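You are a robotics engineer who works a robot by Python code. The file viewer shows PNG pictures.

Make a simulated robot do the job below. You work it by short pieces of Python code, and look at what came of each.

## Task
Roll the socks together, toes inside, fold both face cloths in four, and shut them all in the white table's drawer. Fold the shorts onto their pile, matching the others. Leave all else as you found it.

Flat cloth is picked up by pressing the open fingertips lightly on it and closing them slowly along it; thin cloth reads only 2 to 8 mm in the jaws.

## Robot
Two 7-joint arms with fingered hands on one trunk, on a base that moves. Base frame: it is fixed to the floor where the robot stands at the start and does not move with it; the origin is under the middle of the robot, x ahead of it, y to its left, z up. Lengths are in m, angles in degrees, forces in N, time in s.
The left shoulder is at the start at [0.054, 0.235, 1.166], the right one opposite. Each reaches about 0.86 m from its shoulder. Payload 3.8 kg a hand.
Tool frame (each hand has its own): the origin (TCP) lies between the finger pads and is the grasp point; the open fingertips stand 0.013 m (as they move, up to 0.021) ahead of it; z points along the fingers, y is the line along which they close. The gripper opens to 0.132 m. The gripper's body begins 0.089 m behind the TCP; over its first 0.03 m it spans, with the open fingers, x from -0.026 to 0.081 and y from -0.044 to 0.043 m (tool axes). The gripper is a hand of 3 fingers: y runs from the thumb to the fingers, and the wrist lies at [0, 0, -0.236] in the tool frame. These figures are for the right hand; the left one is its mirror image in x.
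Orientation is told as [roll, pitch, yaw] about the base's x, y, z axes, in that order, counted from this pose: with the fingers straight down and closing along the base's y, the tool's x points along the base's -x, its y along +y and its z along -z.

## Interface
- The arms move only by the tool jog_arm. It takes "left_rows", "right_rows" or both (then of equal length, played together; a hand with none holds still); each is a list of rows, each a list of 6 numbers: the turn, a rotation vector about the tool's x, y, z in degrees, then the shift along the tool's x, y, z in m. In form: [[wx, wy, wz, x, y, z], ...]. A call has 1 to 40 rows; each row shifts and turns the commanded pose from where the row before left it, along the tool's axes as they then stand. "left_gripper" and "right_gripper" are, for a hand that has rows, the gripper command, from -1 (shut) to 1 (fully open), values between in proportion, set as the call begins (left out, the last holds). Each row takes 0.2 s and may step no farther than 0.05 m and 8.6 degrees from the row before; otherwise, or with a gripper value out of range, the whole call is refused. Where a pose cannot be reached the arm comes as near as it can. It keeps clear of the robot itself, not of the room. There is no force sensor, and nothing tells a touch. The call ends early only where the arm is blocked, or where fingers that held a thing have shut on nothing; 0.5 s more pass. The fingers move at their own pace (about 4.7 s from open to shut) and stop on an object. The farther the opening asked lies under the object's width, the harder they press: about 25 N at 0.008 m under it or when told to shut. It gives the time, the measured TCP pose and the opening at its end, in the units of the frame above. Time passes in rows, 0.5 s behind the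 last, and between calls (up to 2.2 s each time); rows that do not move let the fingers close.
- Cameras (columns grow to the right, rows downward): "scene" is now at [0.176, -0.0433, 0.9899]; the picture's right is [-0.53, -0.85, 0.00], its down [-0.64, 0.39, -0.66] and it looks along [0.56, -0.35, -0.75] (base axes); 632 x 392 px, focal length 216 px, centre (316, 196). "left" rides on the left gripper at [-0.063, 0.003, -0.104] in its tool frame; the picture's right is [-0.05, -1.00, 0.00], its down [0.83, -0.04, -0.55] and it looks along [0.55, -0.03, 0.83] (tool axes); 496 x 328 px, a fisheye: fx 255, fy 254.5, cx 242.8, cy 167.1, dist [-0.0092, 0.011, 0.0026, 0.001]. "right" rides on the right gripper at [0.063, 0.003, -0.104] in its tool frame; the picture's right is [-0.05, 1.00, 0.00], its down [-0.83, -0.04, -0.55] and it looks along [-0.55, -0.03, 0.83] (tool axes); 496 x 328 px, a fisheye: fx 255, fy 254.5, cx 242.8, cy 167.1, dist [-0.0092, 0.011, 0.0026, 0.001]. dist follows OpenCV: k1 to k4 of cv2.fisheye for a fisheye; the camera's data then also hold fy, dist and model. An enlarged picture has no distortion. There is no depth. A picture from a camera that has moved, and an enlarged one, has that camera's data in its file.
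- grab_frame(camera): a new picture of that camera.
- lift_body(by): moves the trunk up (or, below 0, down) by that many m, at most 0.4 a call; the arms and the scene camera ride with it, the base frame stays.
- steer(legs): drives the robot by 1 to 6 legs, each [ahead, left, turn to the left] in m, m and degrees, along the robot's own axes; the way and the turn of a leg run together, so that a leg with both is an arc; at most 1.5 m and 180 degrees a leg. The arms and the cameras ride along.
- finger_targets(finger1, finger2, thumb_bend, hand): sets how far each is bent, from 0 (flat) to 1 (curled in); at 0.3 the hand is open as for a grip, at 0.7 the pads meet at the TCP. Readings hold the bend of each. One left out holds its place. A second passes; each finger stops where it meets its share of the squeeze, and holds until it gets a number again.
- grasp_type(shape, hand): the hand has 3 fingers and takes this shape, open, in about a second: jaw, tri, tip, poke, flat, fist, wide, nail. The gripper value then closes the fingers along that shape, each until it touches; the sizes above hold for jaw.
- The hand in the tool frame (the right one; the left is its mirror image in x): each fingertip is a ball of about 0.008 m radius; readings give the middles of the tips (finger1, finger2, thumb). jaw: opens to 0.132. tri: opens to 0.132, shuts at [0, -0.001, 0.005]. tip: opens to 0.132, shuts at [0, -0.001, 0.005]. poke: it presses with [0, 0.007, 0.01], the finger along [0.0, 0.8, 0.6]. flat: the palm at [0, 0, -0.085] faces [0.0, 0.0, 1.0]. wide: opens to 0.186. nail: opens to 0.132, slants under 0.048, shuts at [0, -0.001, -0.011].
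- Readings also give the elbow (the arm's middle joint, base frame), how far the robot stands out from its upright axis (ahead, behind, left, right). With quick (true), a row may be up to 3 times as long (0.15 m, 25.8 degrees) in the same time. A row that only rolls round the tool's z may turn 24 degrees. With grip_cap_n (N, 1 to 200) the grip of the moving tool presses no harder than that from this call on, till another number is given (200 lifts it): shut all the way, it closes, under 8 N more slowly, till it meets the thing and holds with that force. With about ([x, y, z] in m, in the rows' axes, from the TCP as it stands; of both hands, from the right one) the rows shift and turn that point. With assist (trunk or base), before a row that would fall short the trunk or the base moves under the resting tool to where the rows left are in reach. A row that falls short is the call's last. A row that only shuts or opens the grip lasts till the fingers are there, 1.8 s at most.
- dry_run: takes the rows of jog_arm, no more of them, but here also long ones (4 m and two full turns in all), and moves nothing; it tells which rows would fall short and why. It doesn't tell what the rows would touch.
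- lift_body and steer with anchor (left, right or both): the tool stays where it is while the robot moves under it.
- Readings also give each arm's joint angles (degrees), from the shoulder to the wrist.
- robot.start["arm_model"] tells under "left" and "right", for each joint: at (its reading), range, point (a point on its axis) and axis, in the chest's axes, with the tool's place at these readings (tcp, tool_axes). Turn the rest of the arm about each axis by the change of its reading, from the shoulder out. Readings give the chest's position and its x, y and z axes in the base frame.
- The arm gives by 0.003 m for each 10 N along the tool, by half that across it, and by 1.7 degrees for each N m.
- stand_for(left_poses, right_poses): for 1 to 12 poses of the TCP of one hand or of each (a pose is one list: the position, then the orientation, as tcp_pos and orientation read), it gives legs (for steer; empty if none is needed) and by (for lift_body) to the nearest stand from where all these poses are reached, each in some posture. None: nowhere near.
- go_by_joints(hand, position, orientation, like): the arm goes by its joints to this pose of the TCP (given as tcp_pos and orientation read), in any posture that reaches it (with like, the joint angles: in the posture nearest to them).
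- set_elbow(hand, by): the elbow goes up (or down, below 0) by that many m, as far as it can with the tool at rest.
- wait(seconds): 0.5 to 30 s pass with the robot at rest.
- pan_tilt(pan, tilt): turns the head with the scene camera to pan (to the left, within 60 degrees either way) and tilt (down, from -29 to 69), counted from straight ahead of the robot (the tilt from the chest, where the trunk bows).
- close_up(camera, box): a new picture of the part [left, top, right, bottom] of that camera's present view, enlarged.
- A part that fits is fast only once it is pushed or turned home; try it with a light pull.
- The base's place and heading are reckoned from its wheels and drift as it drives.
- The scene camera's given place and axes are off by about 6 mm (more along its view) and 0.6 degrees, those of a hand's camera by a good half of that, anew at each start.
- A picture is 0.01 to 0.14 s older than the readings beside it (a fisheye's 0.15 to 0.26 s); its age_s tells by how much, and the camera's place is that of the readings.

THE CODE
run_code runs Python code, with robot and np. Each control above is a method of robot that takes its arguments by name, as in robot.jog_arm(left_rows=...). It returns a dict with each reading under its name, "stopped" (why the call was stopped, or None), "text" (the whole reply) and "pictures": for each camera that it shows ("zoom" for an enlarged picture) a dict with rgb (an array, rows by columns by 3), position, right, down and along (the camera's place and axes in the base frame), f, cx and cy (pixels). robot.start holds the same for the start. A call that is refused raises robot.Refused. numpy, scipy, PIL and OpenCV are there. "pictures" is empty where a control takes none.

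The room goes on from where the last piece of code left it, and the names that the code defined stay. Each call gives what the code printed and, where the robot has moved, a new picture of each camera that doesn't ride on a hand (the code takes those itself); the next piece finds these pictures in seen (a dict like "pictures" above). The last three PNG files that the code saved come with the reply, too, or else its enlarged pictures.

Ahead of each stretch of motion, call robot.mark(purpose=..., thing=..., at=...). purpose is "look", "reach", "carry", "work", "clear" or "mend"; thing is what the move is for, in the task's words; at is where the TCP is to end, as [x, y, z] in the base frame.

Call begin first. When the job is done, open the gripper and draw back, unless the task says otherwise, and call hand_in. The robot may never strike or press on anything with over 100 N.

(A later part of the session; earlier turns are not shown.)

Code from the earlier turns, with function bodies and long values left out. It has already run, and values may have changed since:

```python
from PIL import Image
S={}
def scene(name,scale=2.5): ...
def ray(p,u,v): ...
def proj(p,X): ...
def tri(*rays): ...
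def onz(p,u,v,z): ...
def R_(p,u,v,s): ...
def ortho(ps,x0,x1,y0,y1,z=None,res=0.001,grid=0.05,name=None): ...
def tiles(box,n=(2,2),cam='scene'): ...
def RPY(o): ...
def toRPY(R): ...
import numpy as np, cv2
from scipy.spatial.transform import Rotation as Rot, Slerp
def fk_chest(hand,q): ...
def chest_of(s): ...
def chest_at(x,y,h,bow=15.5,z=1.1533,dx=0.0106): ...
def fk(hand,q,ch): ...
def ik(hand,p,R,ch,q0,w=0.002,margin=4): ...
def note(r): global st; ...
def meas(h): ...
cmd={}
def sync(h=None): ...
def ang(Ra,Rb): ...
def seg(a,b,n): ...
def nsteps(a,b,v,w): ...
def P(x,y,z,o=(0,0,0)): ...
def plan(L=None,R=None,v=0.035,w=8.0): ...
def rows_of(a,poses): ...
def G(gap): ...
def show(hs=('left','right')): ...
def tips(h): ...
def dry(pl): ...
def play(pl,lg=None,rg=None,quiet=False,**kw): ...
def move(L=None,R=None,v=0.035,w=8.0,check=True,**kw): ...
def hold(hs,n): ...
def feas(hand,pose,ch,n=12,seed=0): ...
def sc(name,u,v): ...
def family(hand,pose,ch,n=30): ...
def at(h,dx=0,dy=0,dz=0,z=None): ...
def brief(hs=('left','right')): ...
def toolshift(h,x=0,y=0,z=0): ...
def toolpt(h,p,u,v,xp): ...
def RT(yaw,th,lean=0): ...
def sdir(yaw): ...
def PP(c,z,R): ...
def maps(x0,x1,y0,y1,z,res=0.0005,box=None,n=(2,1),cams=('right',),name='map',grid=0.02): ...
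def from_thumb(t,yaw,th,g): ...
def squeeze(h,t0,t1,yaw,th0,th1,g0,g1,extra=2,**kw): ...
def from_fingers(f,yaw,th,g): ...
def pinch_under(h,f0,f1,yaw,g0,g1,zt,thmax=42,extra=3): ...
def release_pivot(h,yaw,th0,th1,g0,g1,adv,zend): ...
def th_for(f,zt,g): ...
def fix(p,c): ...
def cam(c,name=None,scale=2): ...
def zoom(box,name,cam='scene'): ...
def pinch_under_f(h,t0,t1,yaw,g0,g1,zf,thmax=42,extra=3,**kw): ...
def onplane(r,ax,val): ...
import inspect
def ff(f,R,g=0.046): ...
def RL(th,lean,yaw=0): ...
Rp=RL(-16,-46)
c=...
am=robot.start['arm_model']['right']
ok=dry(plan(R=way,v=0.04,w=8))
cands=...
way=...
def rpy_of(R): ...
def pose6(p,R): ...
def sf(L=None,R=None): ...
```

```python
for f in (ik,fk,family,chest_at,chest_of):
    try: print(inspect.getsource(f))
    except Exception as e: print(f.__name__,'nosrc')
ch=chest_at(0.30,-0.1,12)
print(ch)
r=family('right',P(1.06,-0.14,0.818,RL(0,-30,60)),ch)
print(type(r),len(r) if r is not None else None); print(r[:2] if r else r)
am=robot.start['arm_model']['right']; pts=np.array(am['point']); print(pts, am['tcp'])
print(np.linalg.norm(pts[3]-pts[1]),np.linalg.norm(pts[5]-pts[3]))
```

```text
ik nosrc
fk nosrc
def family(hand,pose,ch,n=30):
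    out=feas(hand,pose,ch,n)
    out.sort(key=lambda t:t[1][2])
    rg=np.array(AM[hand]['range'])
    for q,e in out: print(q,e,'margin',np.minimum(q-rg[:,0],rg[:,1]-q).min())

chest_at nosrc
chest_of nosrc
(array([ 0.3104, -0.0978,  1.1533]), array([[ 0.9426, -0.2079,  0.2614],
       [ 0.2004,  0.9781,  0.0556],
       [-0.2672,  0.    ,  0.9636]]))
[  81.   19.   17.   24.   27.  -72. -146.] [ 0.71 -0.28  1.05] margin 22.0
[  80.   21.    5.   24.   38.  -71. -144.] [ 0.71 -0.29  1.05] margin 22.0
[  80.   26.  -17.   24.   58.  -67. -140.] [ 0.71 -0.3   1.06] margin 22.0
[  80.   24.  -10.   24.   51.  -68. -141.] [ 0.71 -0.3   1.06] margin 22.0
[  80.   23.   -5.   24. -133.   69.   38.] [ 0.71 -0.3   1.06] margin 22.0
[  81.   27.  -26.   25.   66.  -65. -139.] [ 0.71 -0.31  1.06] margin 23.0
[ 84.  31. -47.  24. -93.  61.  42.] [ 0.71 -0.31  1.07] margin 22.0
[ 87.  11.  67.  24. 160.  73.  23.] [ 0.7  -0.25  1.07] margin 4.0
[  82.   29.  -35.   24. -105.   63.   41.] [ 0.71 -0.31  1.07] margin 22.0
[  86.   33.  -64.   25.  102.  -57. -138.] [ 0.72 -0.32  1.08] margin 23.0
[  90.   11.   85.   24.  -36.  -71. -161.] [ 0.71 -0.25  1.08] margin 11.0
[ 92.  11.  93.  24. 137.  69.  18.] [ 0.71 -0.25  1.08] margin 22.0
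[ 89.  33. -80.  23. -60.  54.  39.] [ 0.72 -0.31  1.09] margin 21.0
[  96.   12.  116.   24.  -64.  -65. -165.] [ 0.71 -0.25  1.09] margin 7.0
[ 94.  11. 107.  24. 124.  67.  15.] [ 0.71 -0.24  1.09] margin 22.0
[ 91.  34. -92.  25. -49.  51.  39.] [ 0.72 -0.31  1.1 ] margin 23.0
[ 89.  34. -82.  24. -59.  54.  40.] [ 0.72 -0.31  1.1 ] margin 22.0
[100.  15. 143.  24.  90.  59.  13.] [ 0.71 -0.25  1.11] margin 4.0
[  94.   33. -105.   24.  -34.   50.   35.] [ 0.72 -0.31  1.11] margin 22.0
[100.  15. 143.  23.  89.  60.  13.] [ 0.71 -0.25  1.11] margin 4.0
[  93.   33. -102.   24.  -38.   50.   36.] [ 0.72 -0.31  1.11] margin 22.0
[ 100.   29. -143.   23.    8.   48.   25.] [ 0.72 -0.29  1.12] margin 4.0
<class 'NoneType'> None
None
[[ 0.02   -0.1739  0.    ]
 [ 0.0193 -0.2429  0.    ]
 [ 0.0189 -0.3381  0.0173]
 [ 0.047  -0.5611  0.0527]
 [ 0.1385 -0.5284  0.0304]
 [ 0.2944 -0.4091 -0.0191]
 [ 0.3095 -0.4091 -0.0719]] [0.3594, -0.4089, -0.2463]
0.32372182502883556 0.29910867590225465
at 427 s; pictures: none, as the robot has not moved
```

```python
def shoulder(h,ch):
    return ch[0]+ch[1]@np.array(robot.start['arm_model'][h]['point'][1])
def wd(h,pose,ch):
    return np.linalg.norm(pose[0]-pose[1][:,2]*0.236-shoulder(h,ch))
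print(wd('right',P(1.06,-0.14,0.818,RL(0,-30,60)),chest_at(0.30,-0.1,12)))
for (x,y,hd) in [(0.30,-0.1,12),(0.30,-0.05,10),(0.30,-0.15,12),(0.32,-0.1,12),(0.30,-0.1,8),(0.30,-0.1,16),(0.30,0,10)]:
    ch=chest_at(x,y,hd); print((x,y,hd),shoulder('left',ch).round(3),shoulder('right',ch).round(3))
    for yaw in (75,60,45):
        print('   yaw',yaw,'R',[round(wd('right',P(1.06,-0.14,0.818,RL(0,-l,yaw)),ch),3) for l in (10,20,30,40)],'L',[round(wd('left',P(0.975,0.245,0.818,RL(0,-l,yaw)),ch),3) for l in (10,20,30,40)])
```

```text
0.6407829141747475
(0.3, -0.1, 12) [0.305 0.142 1.166] [ 0.379 -0.332  1.148]
   yaw 75 R [np.float64(0.694), np.float64(0.678), np.float64(0.667), np.float64(0.66)] L [np.float64(0.672), np.float64(0.662), np.float64(0.655), np.float64(0.654)]
   yaw 60 R [np.float64(0.686), np.float64(0.661), np.float64(0.641), np.float64(0.626)] L [np.float64(0.663), np.float64(0.643), np.float64(0.627), np.float64(0.618)]
   yaw 45 R [np.float64(0.679), np.float64(0.647), np.float64(0.62), np.float64(0.599)] L [np.float64(0.655), np.float64(0.627), np.float64(0.604), np.float64(0.587)]
(0.3, -0.05, 10) [0.314 0.192 1.166] [ 0.371 -0.284  1.148]
   yaw 75 R [np.float64(0.693), np.float64(0.68), np.float64(0.671), np.float64(0.667)] L [np.float64(0.661), np.float64(0.653), np.float64(0.65), np.float64(0.651)]
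   yaw 60 R [np.float64(0.684), np.float64(0.662), np.float64(0.644), np.float64(0.631)] L [np.float64(0.651), np.float64(0.634), np.float64(0.621), np.float64(0.614)]
   yaw 45 R [np.float64(0.677), np.float64(0.647), np.float64(0.622), np.float64(0.602)] L [np.float64(0.643), np.float64(0.617), np.float64(0.596), np.float64(0.581)]
(0.3, -0.15, 12) [0.305 0.092 1.166] [ 0.379 -0.382  1.148]
   yaw 75 R [np.float64(0.707), np.float64(0.689), np.float64(0.675), np.float64(0.666)] L [np.float64(0.679), np.float64(0.665), np.float64(0.656), np.float64(0.652)]
   yaw 60 R [np.float64(0.699), np.float64(0.672), np.float64(0.65), np.float64(0.633)] L [np.float64(0.67), np.float64(0.647), np.float64(0.629), np.float64(0.617)]
   yaw 45 R [np.float64(0.693), np.float64(0.66), np.float64(0.631), np.float64(0.608)] L [np.float64(0.663), np.float64(0.633), np.float64(0.608), np.float64(0.589)]
(0.32, -0.1, 12) [0.325 0.142 1.166] [ 0.399 -0.332  1.148]
   yaw 75 R [np.float64(0.675), np.float64(0.659), np.float64(0.647), np.float64(0.641)] L [np.float64(0.653), np.float64(0.642), np.float64(0.636), np.float64(0.634)]
   yaw 60 R [np.float64(0.666), np.float64(0.642), np.float64(0.621), np.float64(0.607)] L [np.float64(0.643), np.float64(0.623), np.float64(0.608), np.float64(0.598)]
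   yaw 45 R [np.float64(0.66), np.float64(0.628), np.float64(0.601), np.float64(0.58)] L [np.float64(0.636), np.float64(0.608), np.float64(0.585), np.float64(0.568)]
(0.3, -0.1, 8) [0.322 0.141 1.166] [ 0.363 -0.336  1.148]
   yaw 75 R [np.float64(0.711), np.float64(0.695), np.float64(0.683), np.float64(0.677)] L [np.float64(0.656), np.float64(0.645), np.float64(0.639), np.float64(0.637)]
   yaw 60 R [np.float64(0.703), np.float64(0.678), np.float64(0.657), np.float64(0.642)] L [np.float64(0.647), np.float64(0.626), np.float64(0.611), np.float64(0.601)]
   yaw 45 R [np.float64(0.696), np.float64(0.664), np.float64(0.637), np.float64(0.615)] L [np.float64(0.639), np.float64(0.611), np.float64(0.588), np.float64(0.571)]
(0.3, -0.1, 16) [0.288 0.142 1.166] [ 0.395 -0.325  1.148]
   yaw 75 R [np.float64(0.678), np.float64(0.662), np.float64(0.651), np.float64(0.644)] L [np.float64(0.689), np.float64(0.678), np.float64(0.672), np.float64(0.67)]
   yaw 60 R [np.float64(0.669), np.float64(0.644), np.float64(0.624), np.float64(0.61)] L [np.float64(0.68), np.float64(0.659), np.float64(0.644), np.float64(0.634)]
   yaw 45 R [np.float64(0.662), np.float64(0.631), np.float64(0.604), np.float64(0.583)] L [np.float64(0.672), np.float64(0.644), np.float64(0.62), np.float64(0.603)]
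(0.3, 0, 10) [0.314 0.242 1.166] [ 0.371 -0.234  1.148]
   yaw 75 R [np.float64(0.688), np.float64(0.677), np.float64(0.671), np.float64(0.669)] L [np.float64(0.662), np.float64(0.657), np.float64(0.656), np.float64(0.66)]
   yaw 60 R [np.float64(0.678), np.float64(0.658), np.float64(0.643), np.float64(0.632)] L [np.float64(0.652), np.float64(0.637), np.float64(0.627), np.float64(0.622)]
   yaw 45 R [np.float64(0.67), np.float64(0.642), np.float64(0.619), np.float64(0.601)] L [np.float64(0.643), np.float64(0.62), np.float64(0.601), np.float64(0.588)]
at 427 s; pictures: none, as the robot has not moved
```

```python
import re
def dry_txt(h,way):
    a=cmd[h]; rows=[]
    for b in way:
        Rr=a[1].T@b[1]; rv=Rot.from_matrix(Rr).as_rotvec(degrees=True)
        rows.append([float(v) for v in list(rv)+list(a[1].T@(b[0]-a[0]))]); a=b
    r=robot.dry_run(**{h+'_rows':rows}); return r['text']
# fingertips pointing back at the trunk, at table height
for y in (-0.375,-0.28):
    Rb=RL(35,20,0)
    way=[P(0.33,-0.25,0.85,RL(20,10,10)),P(0.25,y,0.79,Rb)]+[P(x,y,0.79,Rb) for x in np.arange(0.20,-0.06,-0.02)]
    print(y,dry_txt('left',way)[:400])
zoom([130,170,370,328],'z1',cam='left')
```

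```text
-0.375 left hand would fall short: row 10, 11, 12, 13, 14, 15 (row 10: joint 4, 6 at its end (1 is at the shoulder); short by 0.02 m and 0.0 degrees; no clear posture reaches the last pose from here; it does with the base -0.2 m ahead and 0.0 to the left; with assist the robot looks for a place from which the rows are in reach)
left fingertips at the last pose, as now bent (base frame): [[-0.031, -0.357,
-0.28 left hand would fall short: row 8, 9, 10, 11, 12, 13, 14, 15 (row 8: joint 4, 6 at its end (1 is at the shoulder); short by 0.021 m and 0.0 degrees; no clear posture reaches the last pose from here; it does with the base 0.2 m ahead and 0.0 to the left; with assist the robot looks for a place from which the rows are in reach)
left fingertips at the last pose, as now bent (base frame): [[-0.031, -0
at 427 s; pictures: scene, z1.png
```

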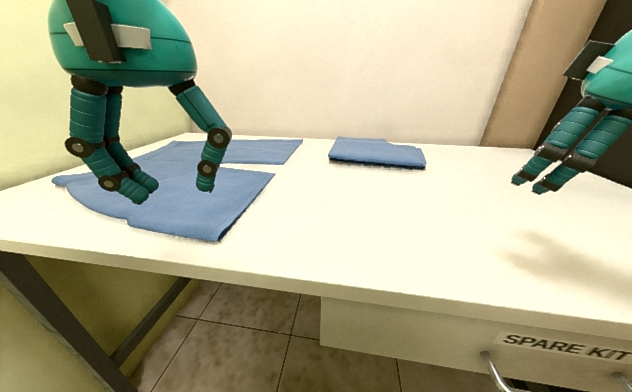

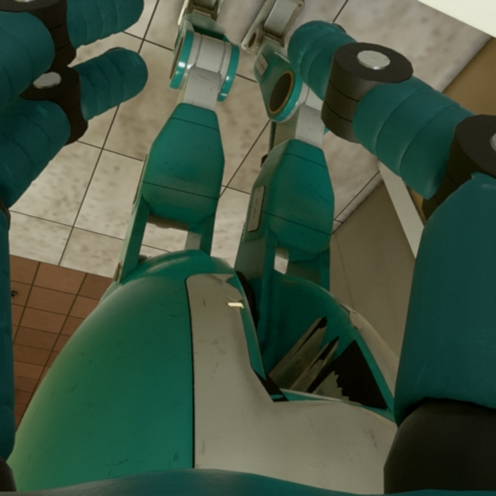

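```python
robot.mark(purpose='reach',thing='shorts',at=[0.975,0.245,0.818])
pA=cam('left','lhA')
move(L=[P(0.53,-0.175,0.94,RT(22,0))],R=[P(0.60,-0.585,0.925,RL(4,-20,52))],v=0.035,lg=G(0.036),rg=G(0.036))
pB=cam('left','lhB'); zB=zoom([130,200,370,328],'z1',cam='left')
```

```text
DRY(5): every row is in reach
left tcp [ 0.5299 -0.1751  0.9403] rpy [0.1, -0.2, 21.7] err [-0.0001 -0.0001  0.0003] 0.4 gap 0.0354 bend [0.59, 0.59, 0.59] q [117.7, 60.4, -105.7, 91.0, -70.0, 70.4, -20.3] elb [0.318, 0.0169, 1.2671]
right tcp [ 0.5995 -0.5839  0.9248] rpy [-4.0, -19.8, 53.5] err [-0.0005  0.0011 -0.0002] 0.3 gap 0.0354 bend [0.59, 0.59, 0.59] q [92.3, 65.7, -74.9, 88.7, 93.0, -63.6, -99.3] elb [0.303, -0.8201, 1.1767]
t 428.9 base [0.0014, -0.3748, 0.0] out [0.65, 0.28, 0.47, 0.52] chest [0.0095, -0.3762, 1.1523] stopped None
at 429 s; pictures: scene, lhA.png, lhB.png, z1.png
```

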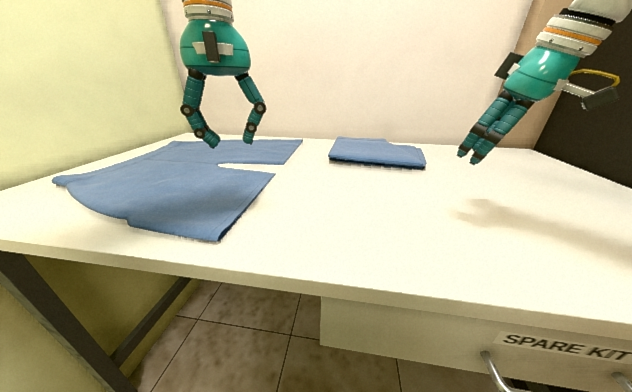

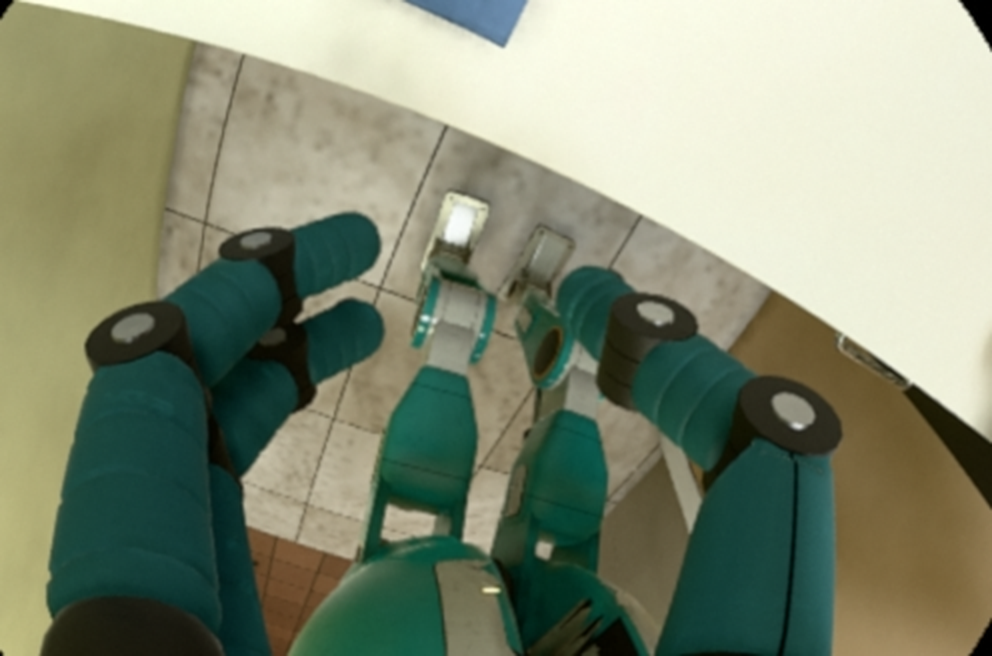

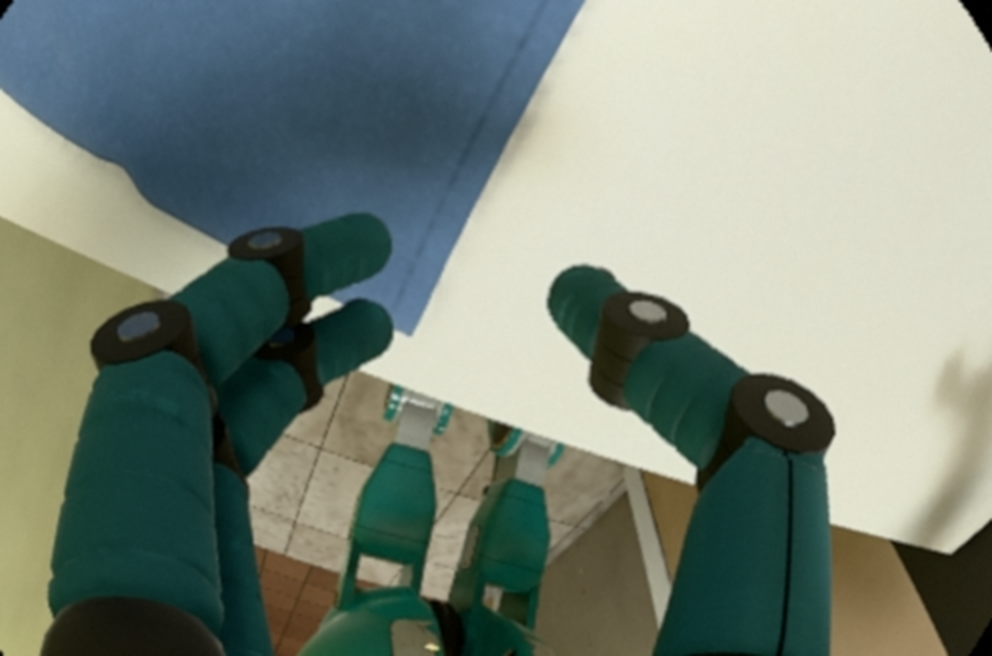

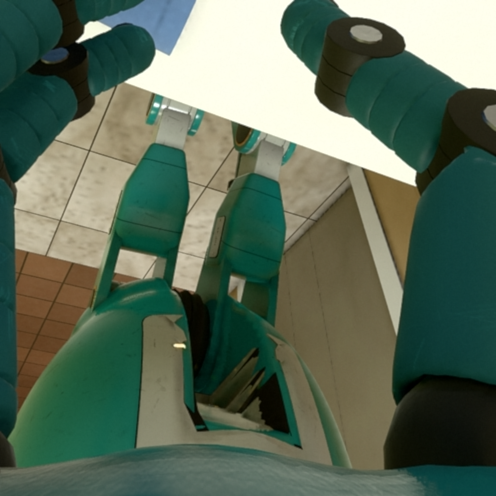

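```python
for nm,a,b in [('panel corner',(437,561),(392,622)),('L thigh low',(445,368),(408,446)),('R thigh low',(575,412),(525,481)),('L knee',(457,285),(418,392)),('L fork',(425,510),(388,562)),('R fork',(560,540),(512,592)),('hip top',(440,537),(392,589))]:
    print(nm,tri(R_(S['lhA'],*a,2),R_(S['lhB'],*b,2)))
# panel inner corner from the zoom of view B and the ray of view A
print(tri(R_(S['lhA'],512,640,2),R_(zB,195,432,1)))
```

```text
panel corner (array([ 0.0905, -0.2739,  0.826 ]), [0.0001, 0.0001])
L thigh low (array([ 0.0644, -0.2707,  0.5441]), [0.0012, 0.0012])
R thigh low (array([ 0.0512, -0.4636,  0.5291]), [0.0009, 0.0009])
L knee (array([ 0.1926, -0.2407,  0.5759]), [0.0015, 0.0015])
L fork (array([-0.0504, -0.2943,  0.6714]), [0.0028, 0.0028])
R fork (array([-0.052 , -0.4846,  0.6696]), [0.0048, 0.0048])
hip top (array([ 0.0217, -0.2908,  0.7527]), [0.0057, 0.0057])
(array([ 0.214 , -0.2862,  0.9436]), [0.0102, 0.0102])
at 429 s; pictures: none, as the robot has not moved
```

```python
for x in (0.65,0.67,0.68,0.70,0.72,0.74,0.76,0.79,0.82):
    t=dry_txt('right',[P(x,-0.612,0.818,RT(70,0))]); print(x,t.split('\n')[0][:330])
```

```text
0.65 every row is in reach
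0.67 every row is in reach
0.68 right hand would fall short: row 1 (row 1: the arm is stretched; short by 0.01 m and 2.0 degrees; the last pose is in reach with the trunk moved by -0.05 m; with assist the robot looks for a place from which the rows are in reach)
0.7 right hand would fall short: row 1 (row 1: the arm is stretched; short by 0.028 m and 5.0 degrees; the last pose is in reach with the trunk moved by -0.05 m; with assist the robot looks for a place from which the rows are in reach)
0.72 right hand would fall short: row 1 (row 1: the arm is stretched; short by 0.044 m and 7.0 degrees; the last pose is in reach with the trunk moved by -0.15 m; with assist the robot looks for a place from which the rows are in reach)
0.74 right hand would fall short: row 1 (row 1: the arm is stretched; short by 0.061 m and 9.0 degrees; no clear posture reaches the last pose from here; it does with the base 0.1 m ahead and 0.0 to the left and the trunk moved by -0.15; with assist the robot looks for a place from which the rows are in reach)
0.76 right hand would fall short: row 1 (row 1: the arm is stretched; short by 0.078 m and 11.0 degrees; no clear posture reaches the last pose from here; it does with the base 0.1 m ahead and 0.0 to the left and the trunk moved by -0.15; with assist the robot looks for a place from which the rows are in reach)
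0.79 right hand would fall short: row 1 (row 1: the arm is stretched; short by 0.103 m and 13.0 degrees; no clear posture reaches the last pose from here; it does with the base 0.2 m ahead and 0.0 to the left; with assist the robot looks for a place from which the rows are in reach)
0.82 right hand would fall short: row 1 (row 1: the arm is stretched; short by 0.129 m and 14.0 degrees; no clear posture reaches the last pose from here; it does with the base 0.2 m ahead and 0.0 to the left; with assist the robot looks for a place from which the rows are in reach)
at 429 s; pictures: scene
```

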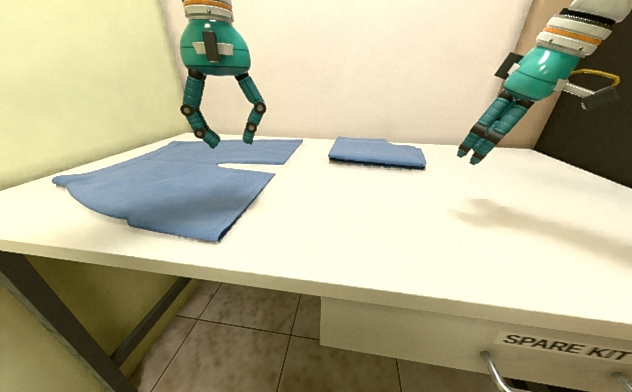

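```python
for x in (0.90,0.93,0.95,0.965,0.98,0.995,1.01,1.03):
    print(x,end=' '); 
    r=robot.stand_for(left_poses=[pose6(*P(x,0.16,0.818,RT(70,0)))],right_poses=[pose6(*P(x,-0.312,0.818,RT(70,0)))]); print(r['text'].replace('\n',' ')[:200])
maps(0.38,1.14,-0.66,0.40,0.806,res=0.0012,cams=(),name='map',n=(4,2),grid=0.1)
```

```text
0.9 legs: [[0.3, 0.3, 0.0]] by: 0.0
0.93 legs: [[0.3, 0.3, 0.0]] by: 0.0
0.95 legs: None by: None
0.965 legs: None by: None
0.98 legs: None by: None
0.995 legs: None by: None
1.01 legs: None by: None
1.03 legs: None by: None
at 429 s; pictures: scene, map.png
```

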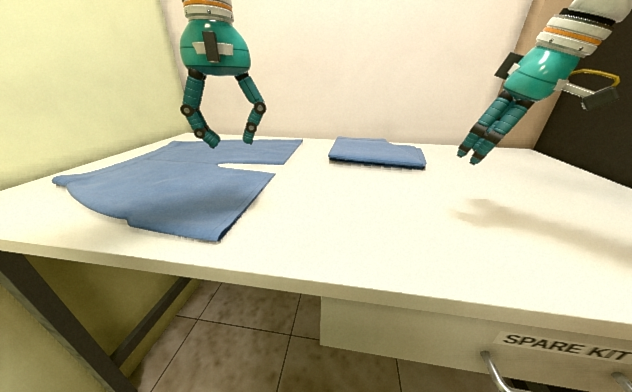

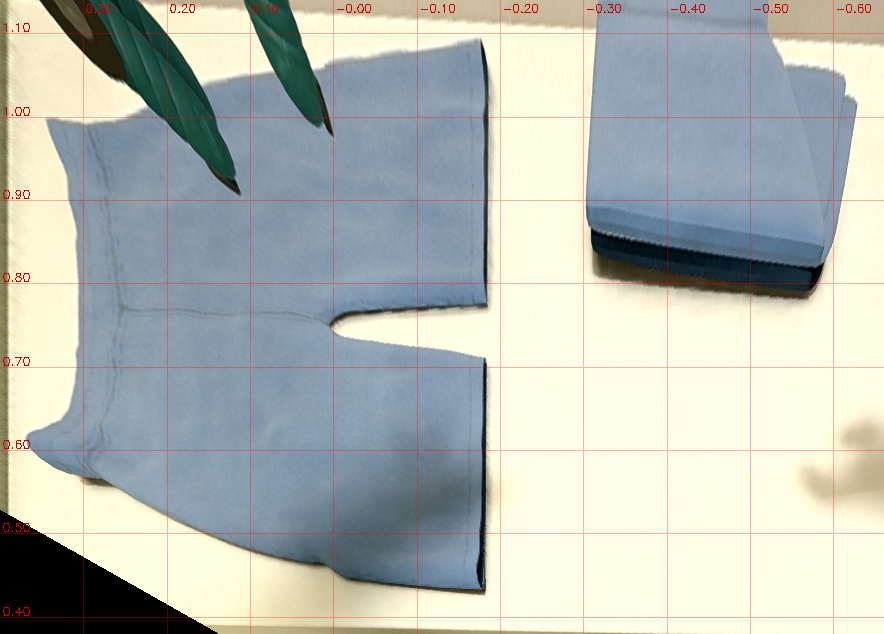

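```python
def rel(pose,frm,to):
    # pose wanted when the base is at frm -> the pose with the base at to
    Rz=Rot.from_euler('z',to[2]-frm[2],degrees=True).as_matrix()
    return (Rz@(pose[0]-np.array([frm[0],frm[1],0]))+np.array([to[0],to[1],0]),Rz@pose[1])
def leg(frm,to):
    d=np.array(to[:2])-np.array(frm[:2]); dh=to[2]-frm[2]
    a=np.radians(frm[2]+dh/2); c_,s_=np.cos(a),np.sin(a)
    k=1.0 if abs(dh)<1e-3 else np.radians(dh)/2/np.sin(np.radians(dh)/2)
    return [float(k*(c_*d[0]+s_*d[1])),float(k*(-s_*d[0]+c_*d[1])),float(dh)]
B0=(0.0015,-0.3748,0.0); B1=(0.288,-0.085,4.0)
hl=rel(P(0.915,0.235,0.905,RT(92,10)),B1,B0); hr=rel(P(0.985,-0.16,0.905,RL(0,-33,46)),B1,B0)
print(hl[0],hr[0],leg(B0,B1))
move(L=[hl],R=[hr],v=0.035)
```

```text
[ 0.6493 -0.0993  0.905 ] [ 0.6916 -0.4982  0.905 ] [0.29649955503671505, 0.27968154965269304, 4.0]
DRY(9): every row is in reach
left tcp [ 0.6492 -0.0995  0.9053] rpy [-10.2, 0.2, 87.9] err [-0.0001 -0.0002  0.0003] 0.3 gap 0.0354 bend [0.59, 0.59, 0.59] q [111.3, 54.5, -110.6, 64.4, -67.0, 60.1, 24.6] elb [0.3389, -0.002, 1.2289]
right tcp [ 0.691  -0.4979  0.9051] rpy [-0.2, -33.0, 42.4] err [-0.0006  0.0003  0.0001] 0.3 gap 0.0354 bend [0.59, 0.59, 0.59] q [91.0, 49.0, -73.1, 68.8, 90.3, -50.9, -93.9] elb [0.3481, -0.748, 1.1359]
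t 431.3 base [0.0014, -0.3748, 0.0] out [0.73, 0.28, 0.45, 0.44] chest [0.0093, -0.3764, 1.1522] stopped None
at 431 s; pictures: scene
```

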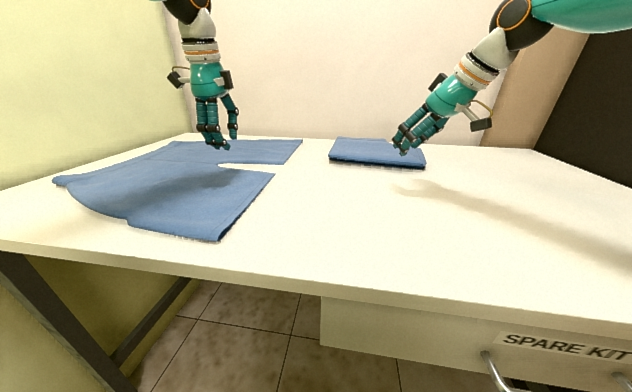

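```python
pz=zoom([315,120,440,185],'pz'); pr=cam('right','pr')
B1=(0.286,-0.11,4.0)
robot.mark(purpose='reach',thing='shorts',at=[0.955,0.25,0.82])
note(robot.steer(legs=[leg(B0,B1)])); sync()
cam('scene','sc')
```

```text
at 434 s; pictures: scene, pz.png, pr.png, sc.png
```

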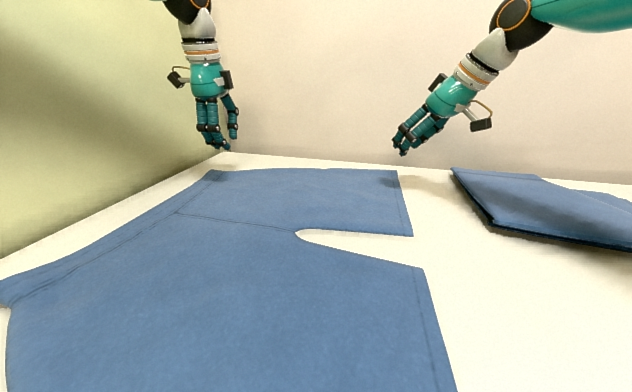

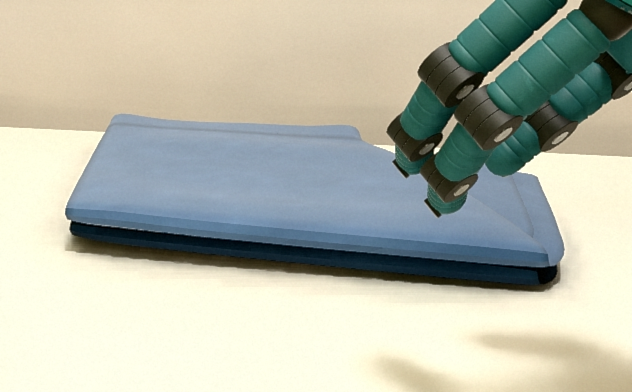

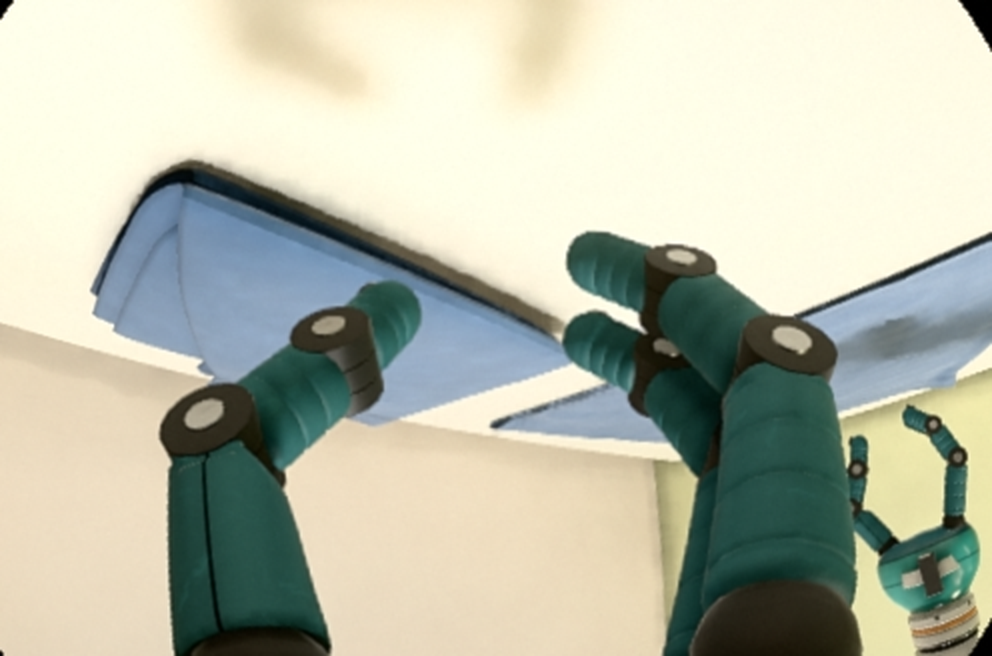

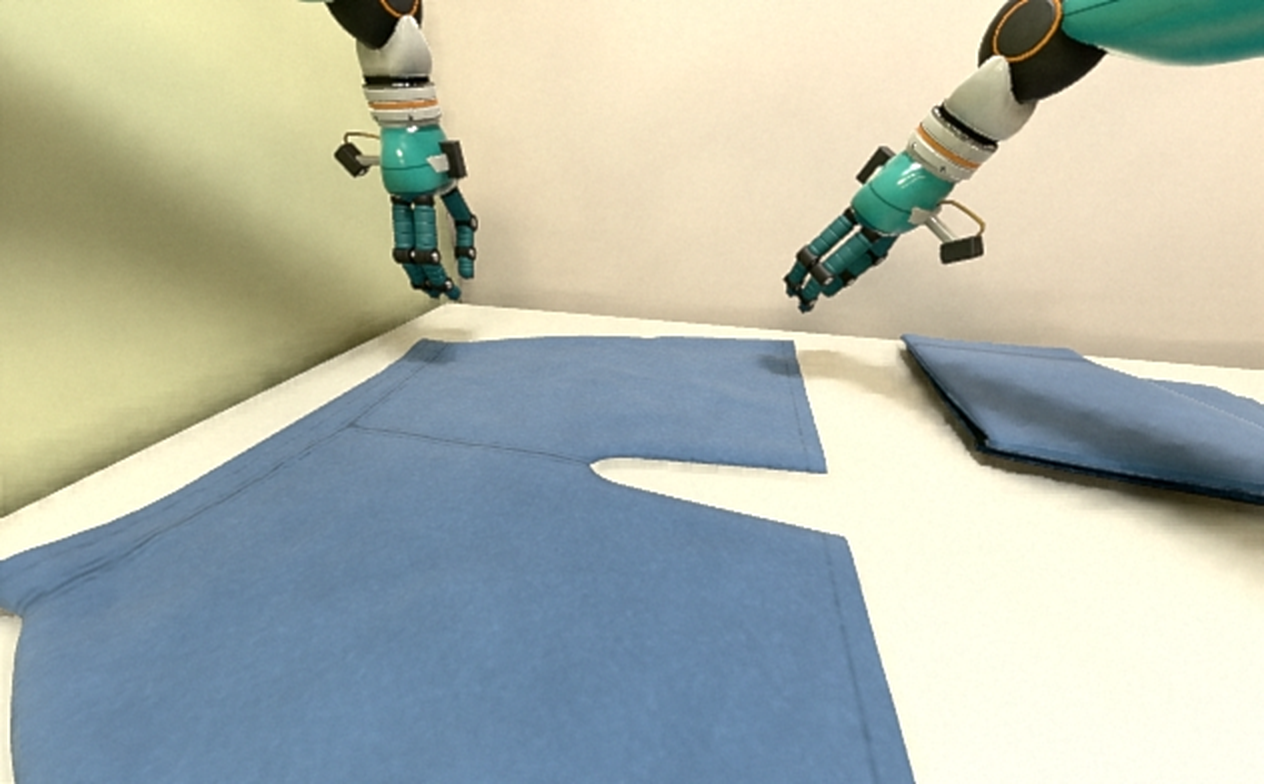

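```python
show()
cam('left','lh'); cam('right','rh')
a=ortho(S['lh'],0.86,1.06,0.12,0.36,z=0.81,res=0.0005,grid=0.02); b=ortho(S['rh'],0.92,1.12,-0.27,-0.03,z=0.81,res=0.0005,grid=0.02)
Image.fromarray(np.hstack([a,b])).save('map.png')
```

```text
left tcp [0.9085 0.207  0.9047] rpy [-10.2, 0.2, 91.8] err [0. 0. 0.] 0.0 gap 0.0354 bend [0.59, 0.59, 0.59] q [111.4, 54.5, -110.6, 64.5, -67.0, 60.1, 24.6] elb [0.5921, 0.2831, 1.2289]
right tcp [ 0.9783 -0.1872  0.9042] rpy [-0.1, -32.9, 46.4] err [0. 0. 0.] 0.0 gap 0.0354 bend [0.59, 0.59, 0.59] q [91.0, 49.0, -73.0, 68.8, 90.3, -50.9, -93.9] elb [0.653, -0.461, 1.136]
t 434.5 base [0.2785, -0.1128, 4.4] out [0.73, 0.28, 0.45, 0.44] chest [0.29, -0.114, 1.1523] stopped None
at 434 s; pictures: lh.png, rh.png, map.png
```

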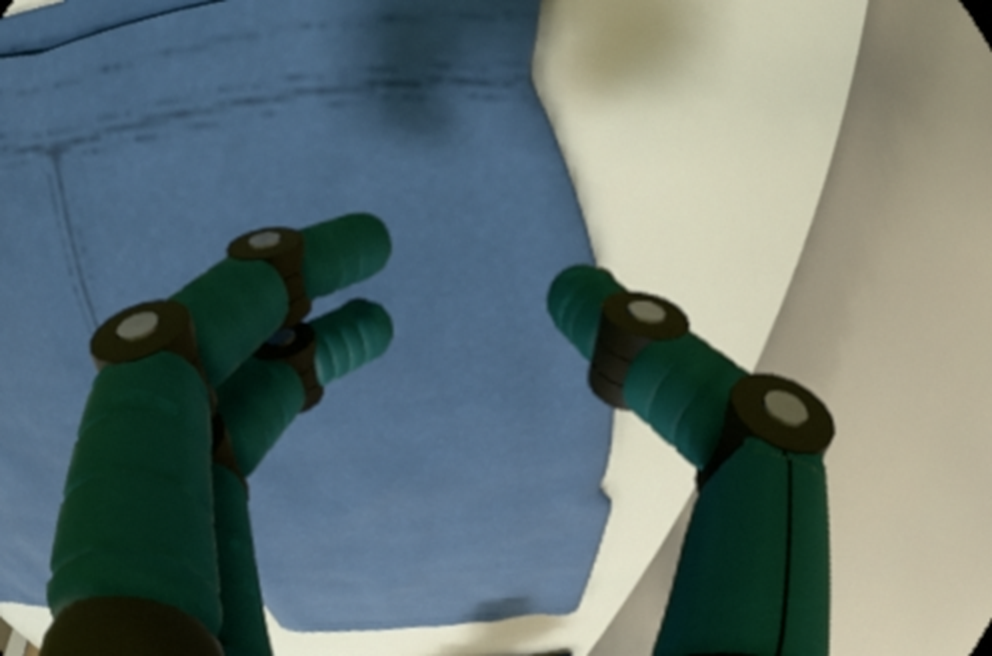

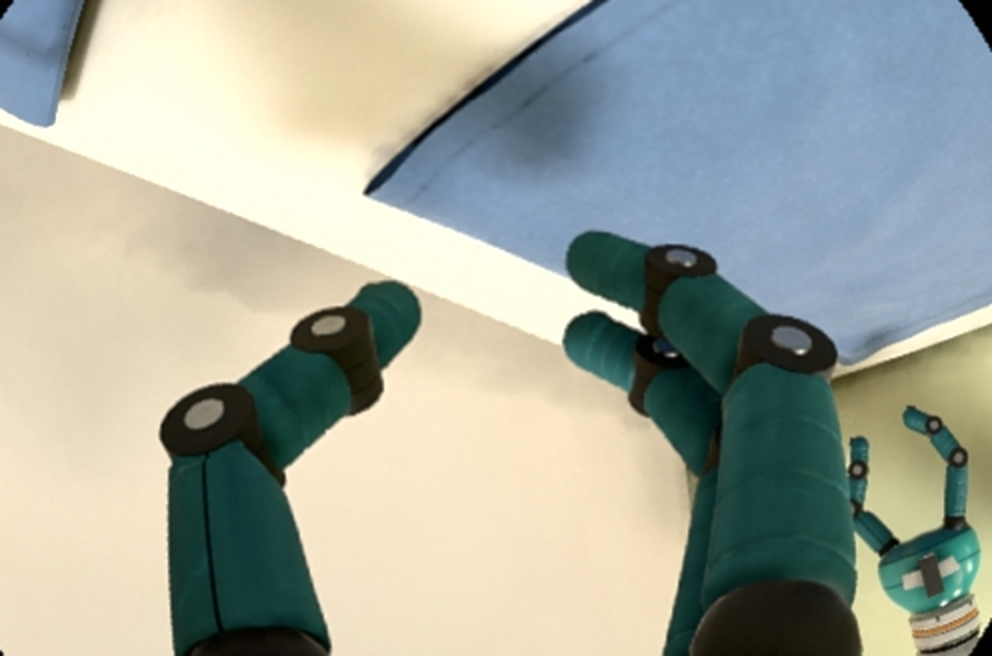

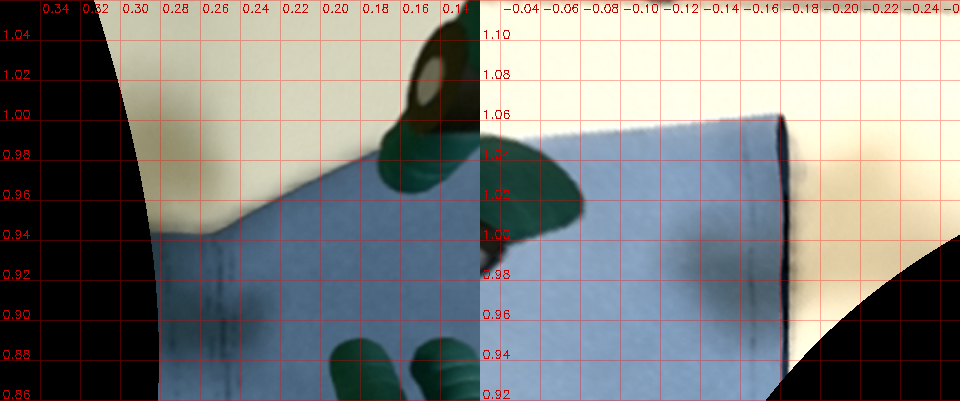

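```python
zs=zoom([370,150,430,200],'z1'); zr=zoom([150,60,230,130],'z2',cam='right'); zw=zoom([180,150,250,200],'z3')
print('hem far',tri(R_(S['sc'],794,341,2),R_(S['rh'],365,192,2)),tri(R_(S['sc'],794,341,2),R_(S['lh'],577,611,2)))
print('waist seam',tri(R_(S['sc'],354,425,2),R_(S['lh'],55,150,2)))
print('waist far',tri(R_(S['sc'],424,339,2),R_(S['rh'],856,362,2)))
for nm,uv,z in [('crotch',(589,466),0.809),('far inner hem',(827,472),0.809),('near inner hem',(847,538),0.809),('waist seam',(354,425),0.81),('near band low',(20,614),0.815)]:
    print(nm,onz(S['sc'],uv[0]/2,uv[1]/2,z))
```

```text
hem far (array([ 1.0593, -0.1827,  0.8098]), [0.0017, 0.0017]) (array([ 1.0491, -0.1829,  0.8159]), [0.0037, 0.0037])
waist seam (array([0.7468, 0.2322, 0.8125]), [0.0041, 0.0041])
waist far (array([0.9264, 0.2803, 0.824 ]), [0.0007, 0.0007])
crotch [0.7392 0.0042 0.809 ]
far inner hem [ 0.771  -0.1779  0.809 ]
near inner hem [ 0.7032 -0.1785  0.809 ]
waist seam [0.7501 0.2299 0.81  ]
near band low [0.552  0.2515 0.815 ]
at 434 s; pictures: z1.png, z2.png, z3.png
```

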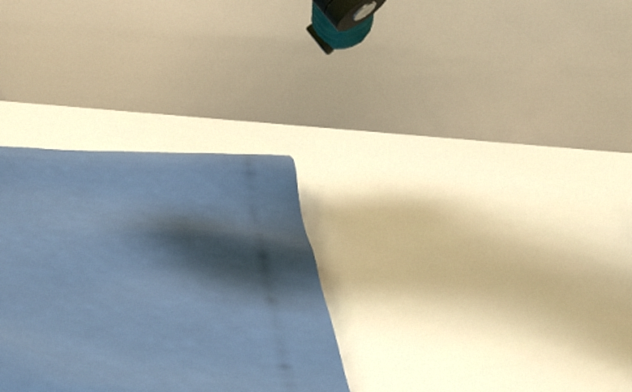

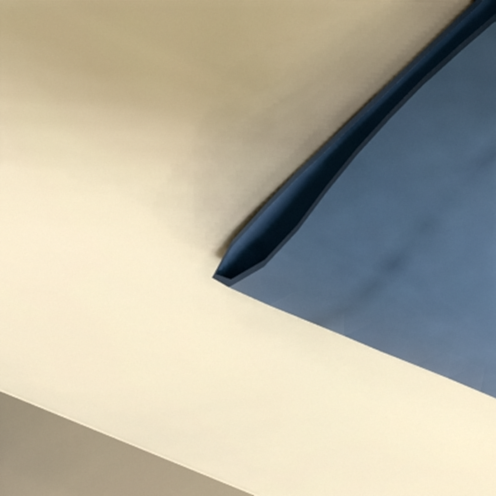

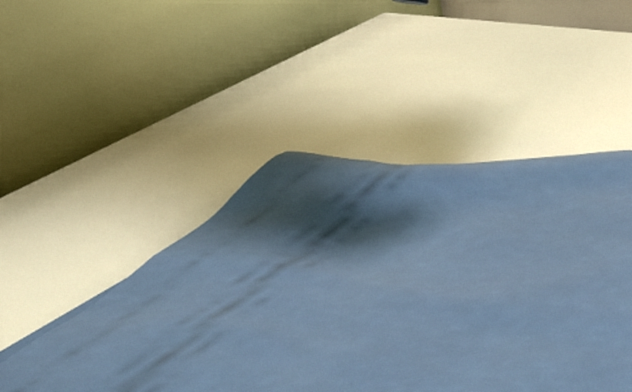

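```python
def RP(yaw,th,lam):  # closing axis tilted by th, then the hand leaned by lam about it (lam>0: wrist toward tool +x)
    return RL(th,-lam,yaw)
def tip_local(h,g):
    s=1 if h=='right' else -1
    return np.array([[0.012*s,g/2+0.008,0.005],[-0.012*s,g/2+0.008,0.005],[0,-g/2-0.009,0.004]])
def from_t(t,R,g): return (np.array(t)-R@np.array([0,-g/2-0.009,0.004]),R)
for yaw,th,lam in [(90,-5,0),(80,-5,10),(75,-7,14),(70,-8,18),(65,-9,22),(70,-4,16),(75,-4,12),(90,0,0),(85,0,8),(90,4,0)]:
    R=RP(yaw,th,lam); ps=from_t([0.9565,0.258,0.811],R,0.035)
    tp=ps[0]+tip_local('left',0.035)@R.T
    print((yaw,th,lam),'wrist d',round(np.linalg.norm(ps[0]-0.236*R[:,2]-np.array([0.314,0.126,1.166])),3),tp[:2].round(3).tolist(),dry_txt('left',[ps]).split('\n')[0][:110])
```

```text
(90, -5, 0) wrist d 0.66 [[0.905, 0.27, 0.815], [0.905, 0.246, 0.815]] left hand would fall short: row 1 (row 1: the arm is stretched; short by 0.033 m and 5.0 degrees; the last pos
(80, -5, 10) wrist d 0.647 [[0.908, 0.279, 0.817], [0.903, 0.256, 0.812]] left hand would fall short: row 1 (row 1: the arm is stretched; short by 0.024 m and 5.0 degrees; the last pos
(75, -7, 14) wrist d 0.645 [[0.91, 0.283, 0.819], [0.903, 0.26, 0.813]] left hand would fall short: row 1 (row 1: the arm is stretched; short by 0.023 m and 6.0 degrees; the last pos
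(70, -8, 18) wrist d 0.638 [[0.912, 0.286, 0.821], [0.904, 0.265, 0.814]] left hand would fall short: row 1 (row 1: the arm is stretched; short by 0.015 m and 5.0 degrees; the last pos
(65, -9, 22) wrist d 0.628 [[0.915, 0.29, 0.823], [0.905, 0.27, 0.814]] every row is in reach
(70, -4, 16) wrist d 0.627 [[0.912, 0.287, 0.817], [0.904, 0.265, 0.81]] every row is in reach
(75, -4, 12) wrist d 0.637 [[0.91, 0.283, 0.816], [0.903, 0.26, 0.811]] left hand would fall short: row 1 (row 1: the arm is stretched; short by 0.013 m and 3.0 degrees; the last pos
(90, 0, 0) wrist d 0.64 [[0.905, 0.27, 0.81], [0.905, 0.246, 0.81]] left hand would fall short: row 1 (row 1: the arm is stretched; short by 0.016 m and 2.0 degrees; the last pos
(85, 0, 8) wrist d 0.632 [[0.906, 0.275, 0.812], [0.904, 0.251, 0.808]] left hand would fall short: row 1 (row 1: the arm is stretched; short by 0.006 m and 1.0 degrees; the last pos
(90, 4, 0) wrist d 0.625 [[0.905, 0.27, 0.806], [0.905, 0.246, 0.806]] every row is in reach
at 434 s; pictures: scene
```

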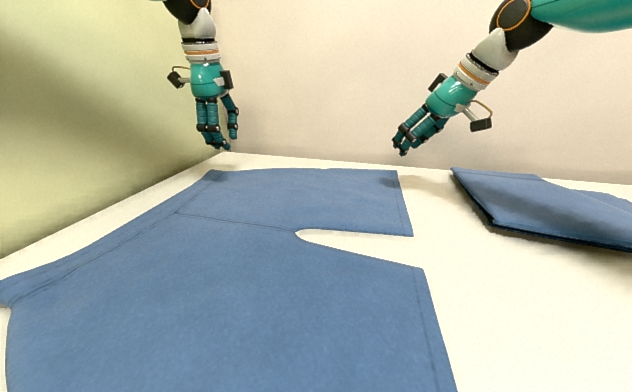

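```python
B1=(0.2785,-0.1128,4.4); B2=(0.292,-0.065,-3.0)
print(leg(B1,B2))
note(robot.steer(legs=[leg(B1,B2)])); sync(); show()
```

```text
[0.014092758054101005, 0.047664624853725884, -7.4]
left tcp [0.9563 0.1753 0.9052] rpy [-10.2, 0.2, 84.8] err [0. 0. 0.] 0.0 gap 0.0354 bend [0.59, 0.59, 0.59] q [111.4, 54.5, -110.6, 64.5, -67.0, 60.1, 24.6] elb [0.6521, 0.2889, 1.2291]
right tcp [ 0.9774 -0.2245  0.9042] rpy [-0.2, -32.9, 39.4] err [0. 0. 0.] 0.0 gap 0.0354 bend [0.59, 0.59, 0.59] q [91.0, 49.0, -73.0, 68.8, 90.3, -50.9, -94.0] elb [0.6211, -0.4571, 1.1361]
t 435.9 base [0.2916, -0.07, -3.0] out [0.73, 0.28, 0.45, 0.44] chest [0.303, -0.0675, 1.1524] stopped None
at 436 s; pictures: scene
```

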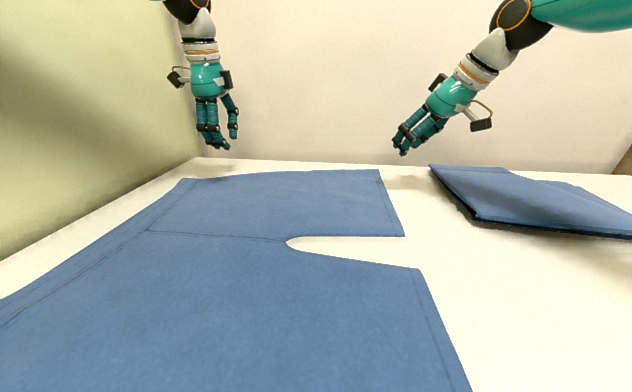

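```python
R0=RP(88,-5,2)
move(L=[from_t([0.956,0.262,0.862],R0,0.035)],v=0.03)
cam('left','lh'); zw=zoom([160,130,300,210],'z3')
Image.fromarray(ortho(S['lh'],0.84,1.02,0.18,0.34,z=0.812,res=0.0003,grid=0.02)).save('map.png')
```

```text
DRY(4): every row is in reach
left tcp [0.9298 0.2625 0.8683] rpy [5.0, -2.1, 87.6] err [-0.0002 -0.0003  0.    ] 87.8 gap 0.0354 bend [0.59, 0.59, 0.59] q [102.7, 50.1, -109.3, 42.0, -60.1, 77.4, 8.2] elb [0.6622, 0.2792, 1.1801]
t 437.2 base [0.2917, -0.0698, -3.0] out [0.73, 0.28, 0.45, 0.44] chest [0.3029, -0.0677, 1.1524] stopped None
at 437 s; pictures: scene, lh.png, z3.png, map.png
```

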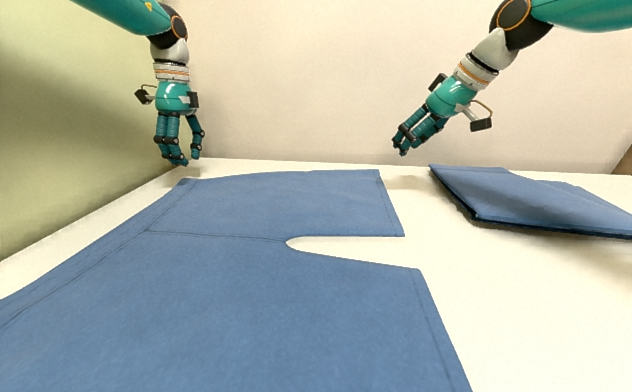

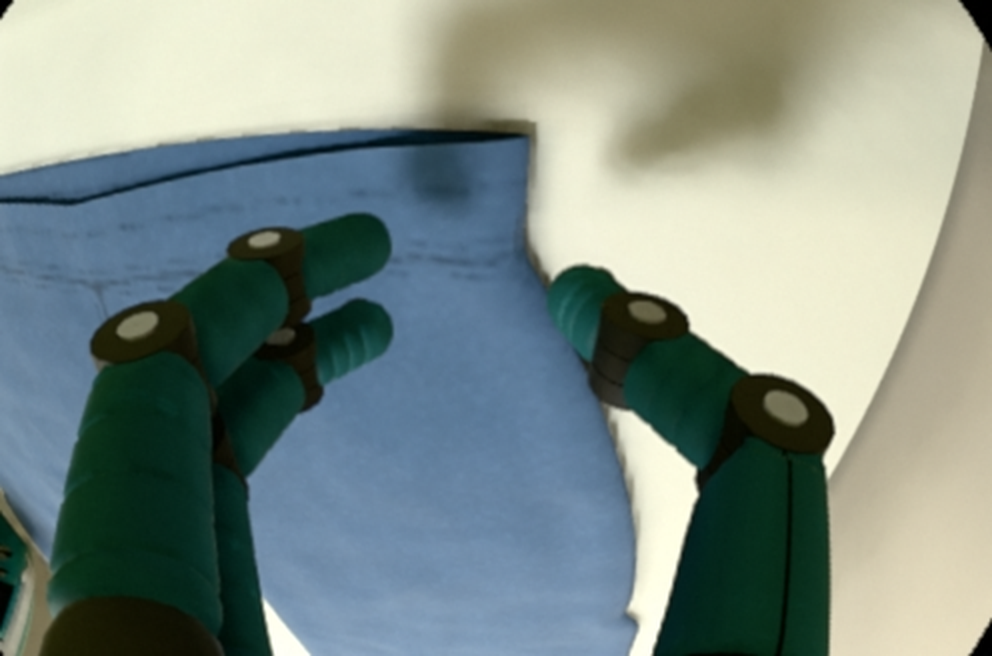

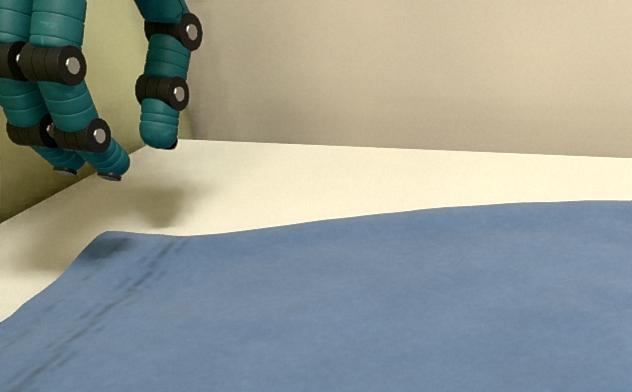

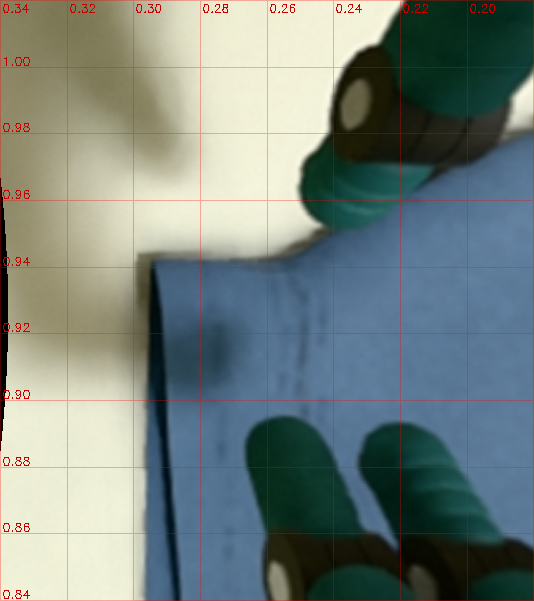

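```python
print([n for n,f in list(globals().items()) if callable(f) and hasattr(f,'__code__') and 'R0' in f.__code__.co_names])
R0=np.diag([-1.0,1.0,-1.0])
print(RPY((0,0,0)))
show()
used=set()
for n,f in list(globals().items()):
    if callable(f) and hasattr(f,'__code__') and f.__globals__ is globals():
        used|={k for k in f.__code__.co_names if k in globals() and not callable(globals()[k]) and not inspect.ismodule(globals()[k])}
print(used)
```

```text
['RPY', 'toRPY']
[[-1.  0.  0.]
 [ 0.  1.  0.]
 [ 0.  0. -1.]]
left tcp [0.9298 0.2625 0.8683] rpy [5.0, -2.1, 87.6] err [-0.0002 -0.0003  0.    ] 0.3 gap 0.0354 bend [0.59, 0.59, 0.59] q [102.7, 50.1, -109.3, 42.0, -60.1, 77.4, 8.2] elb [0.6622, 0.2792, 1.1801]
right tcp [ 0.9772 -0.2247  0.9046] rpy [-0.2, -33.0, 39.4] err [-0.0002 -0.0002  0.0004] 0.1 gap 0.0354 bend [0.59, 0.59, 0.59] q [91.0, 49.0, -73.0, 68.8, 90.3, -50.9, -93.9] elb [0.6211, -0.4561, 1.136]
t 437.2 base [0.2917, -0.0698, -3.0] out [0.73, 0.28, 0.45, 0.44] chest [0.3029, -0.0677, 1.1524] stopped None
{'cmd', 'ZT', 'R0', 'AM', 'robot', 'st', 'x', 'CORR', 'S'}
at 437 s; pictures: none, as the robot has not moved
```

```python
Rl=RP(89,-6,0)
move(L=[from_t([0.955,0.267,0.83],Rl,0.029),from_t([0.9545,0.267,0.8095],Rl,0.029)],v=0.014,lg=G(0.029),quiet=True)
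brief(['left']); print(tips('left'))
cam('left','lh'); zw=zoom([150,150,240,206],'z3')
```

```text
DRY(5): every row is in reach
left z 0.8161 err [ 0.     -0.0003  0.0002] gap 0.0289 tipsz [0.0053 0.0051 0.0039] tipsy [ 0.023   0.0232 -0.023 ] rpy [6.0, -0.2, 89.1]
[[0.9084 0.2799 0.8133]
 [0.9078 0.2555 0.8134]
 [0.9541 0.2672 0.8098]]
at 439 s; pictures: scene, lh.png, z3.png
```

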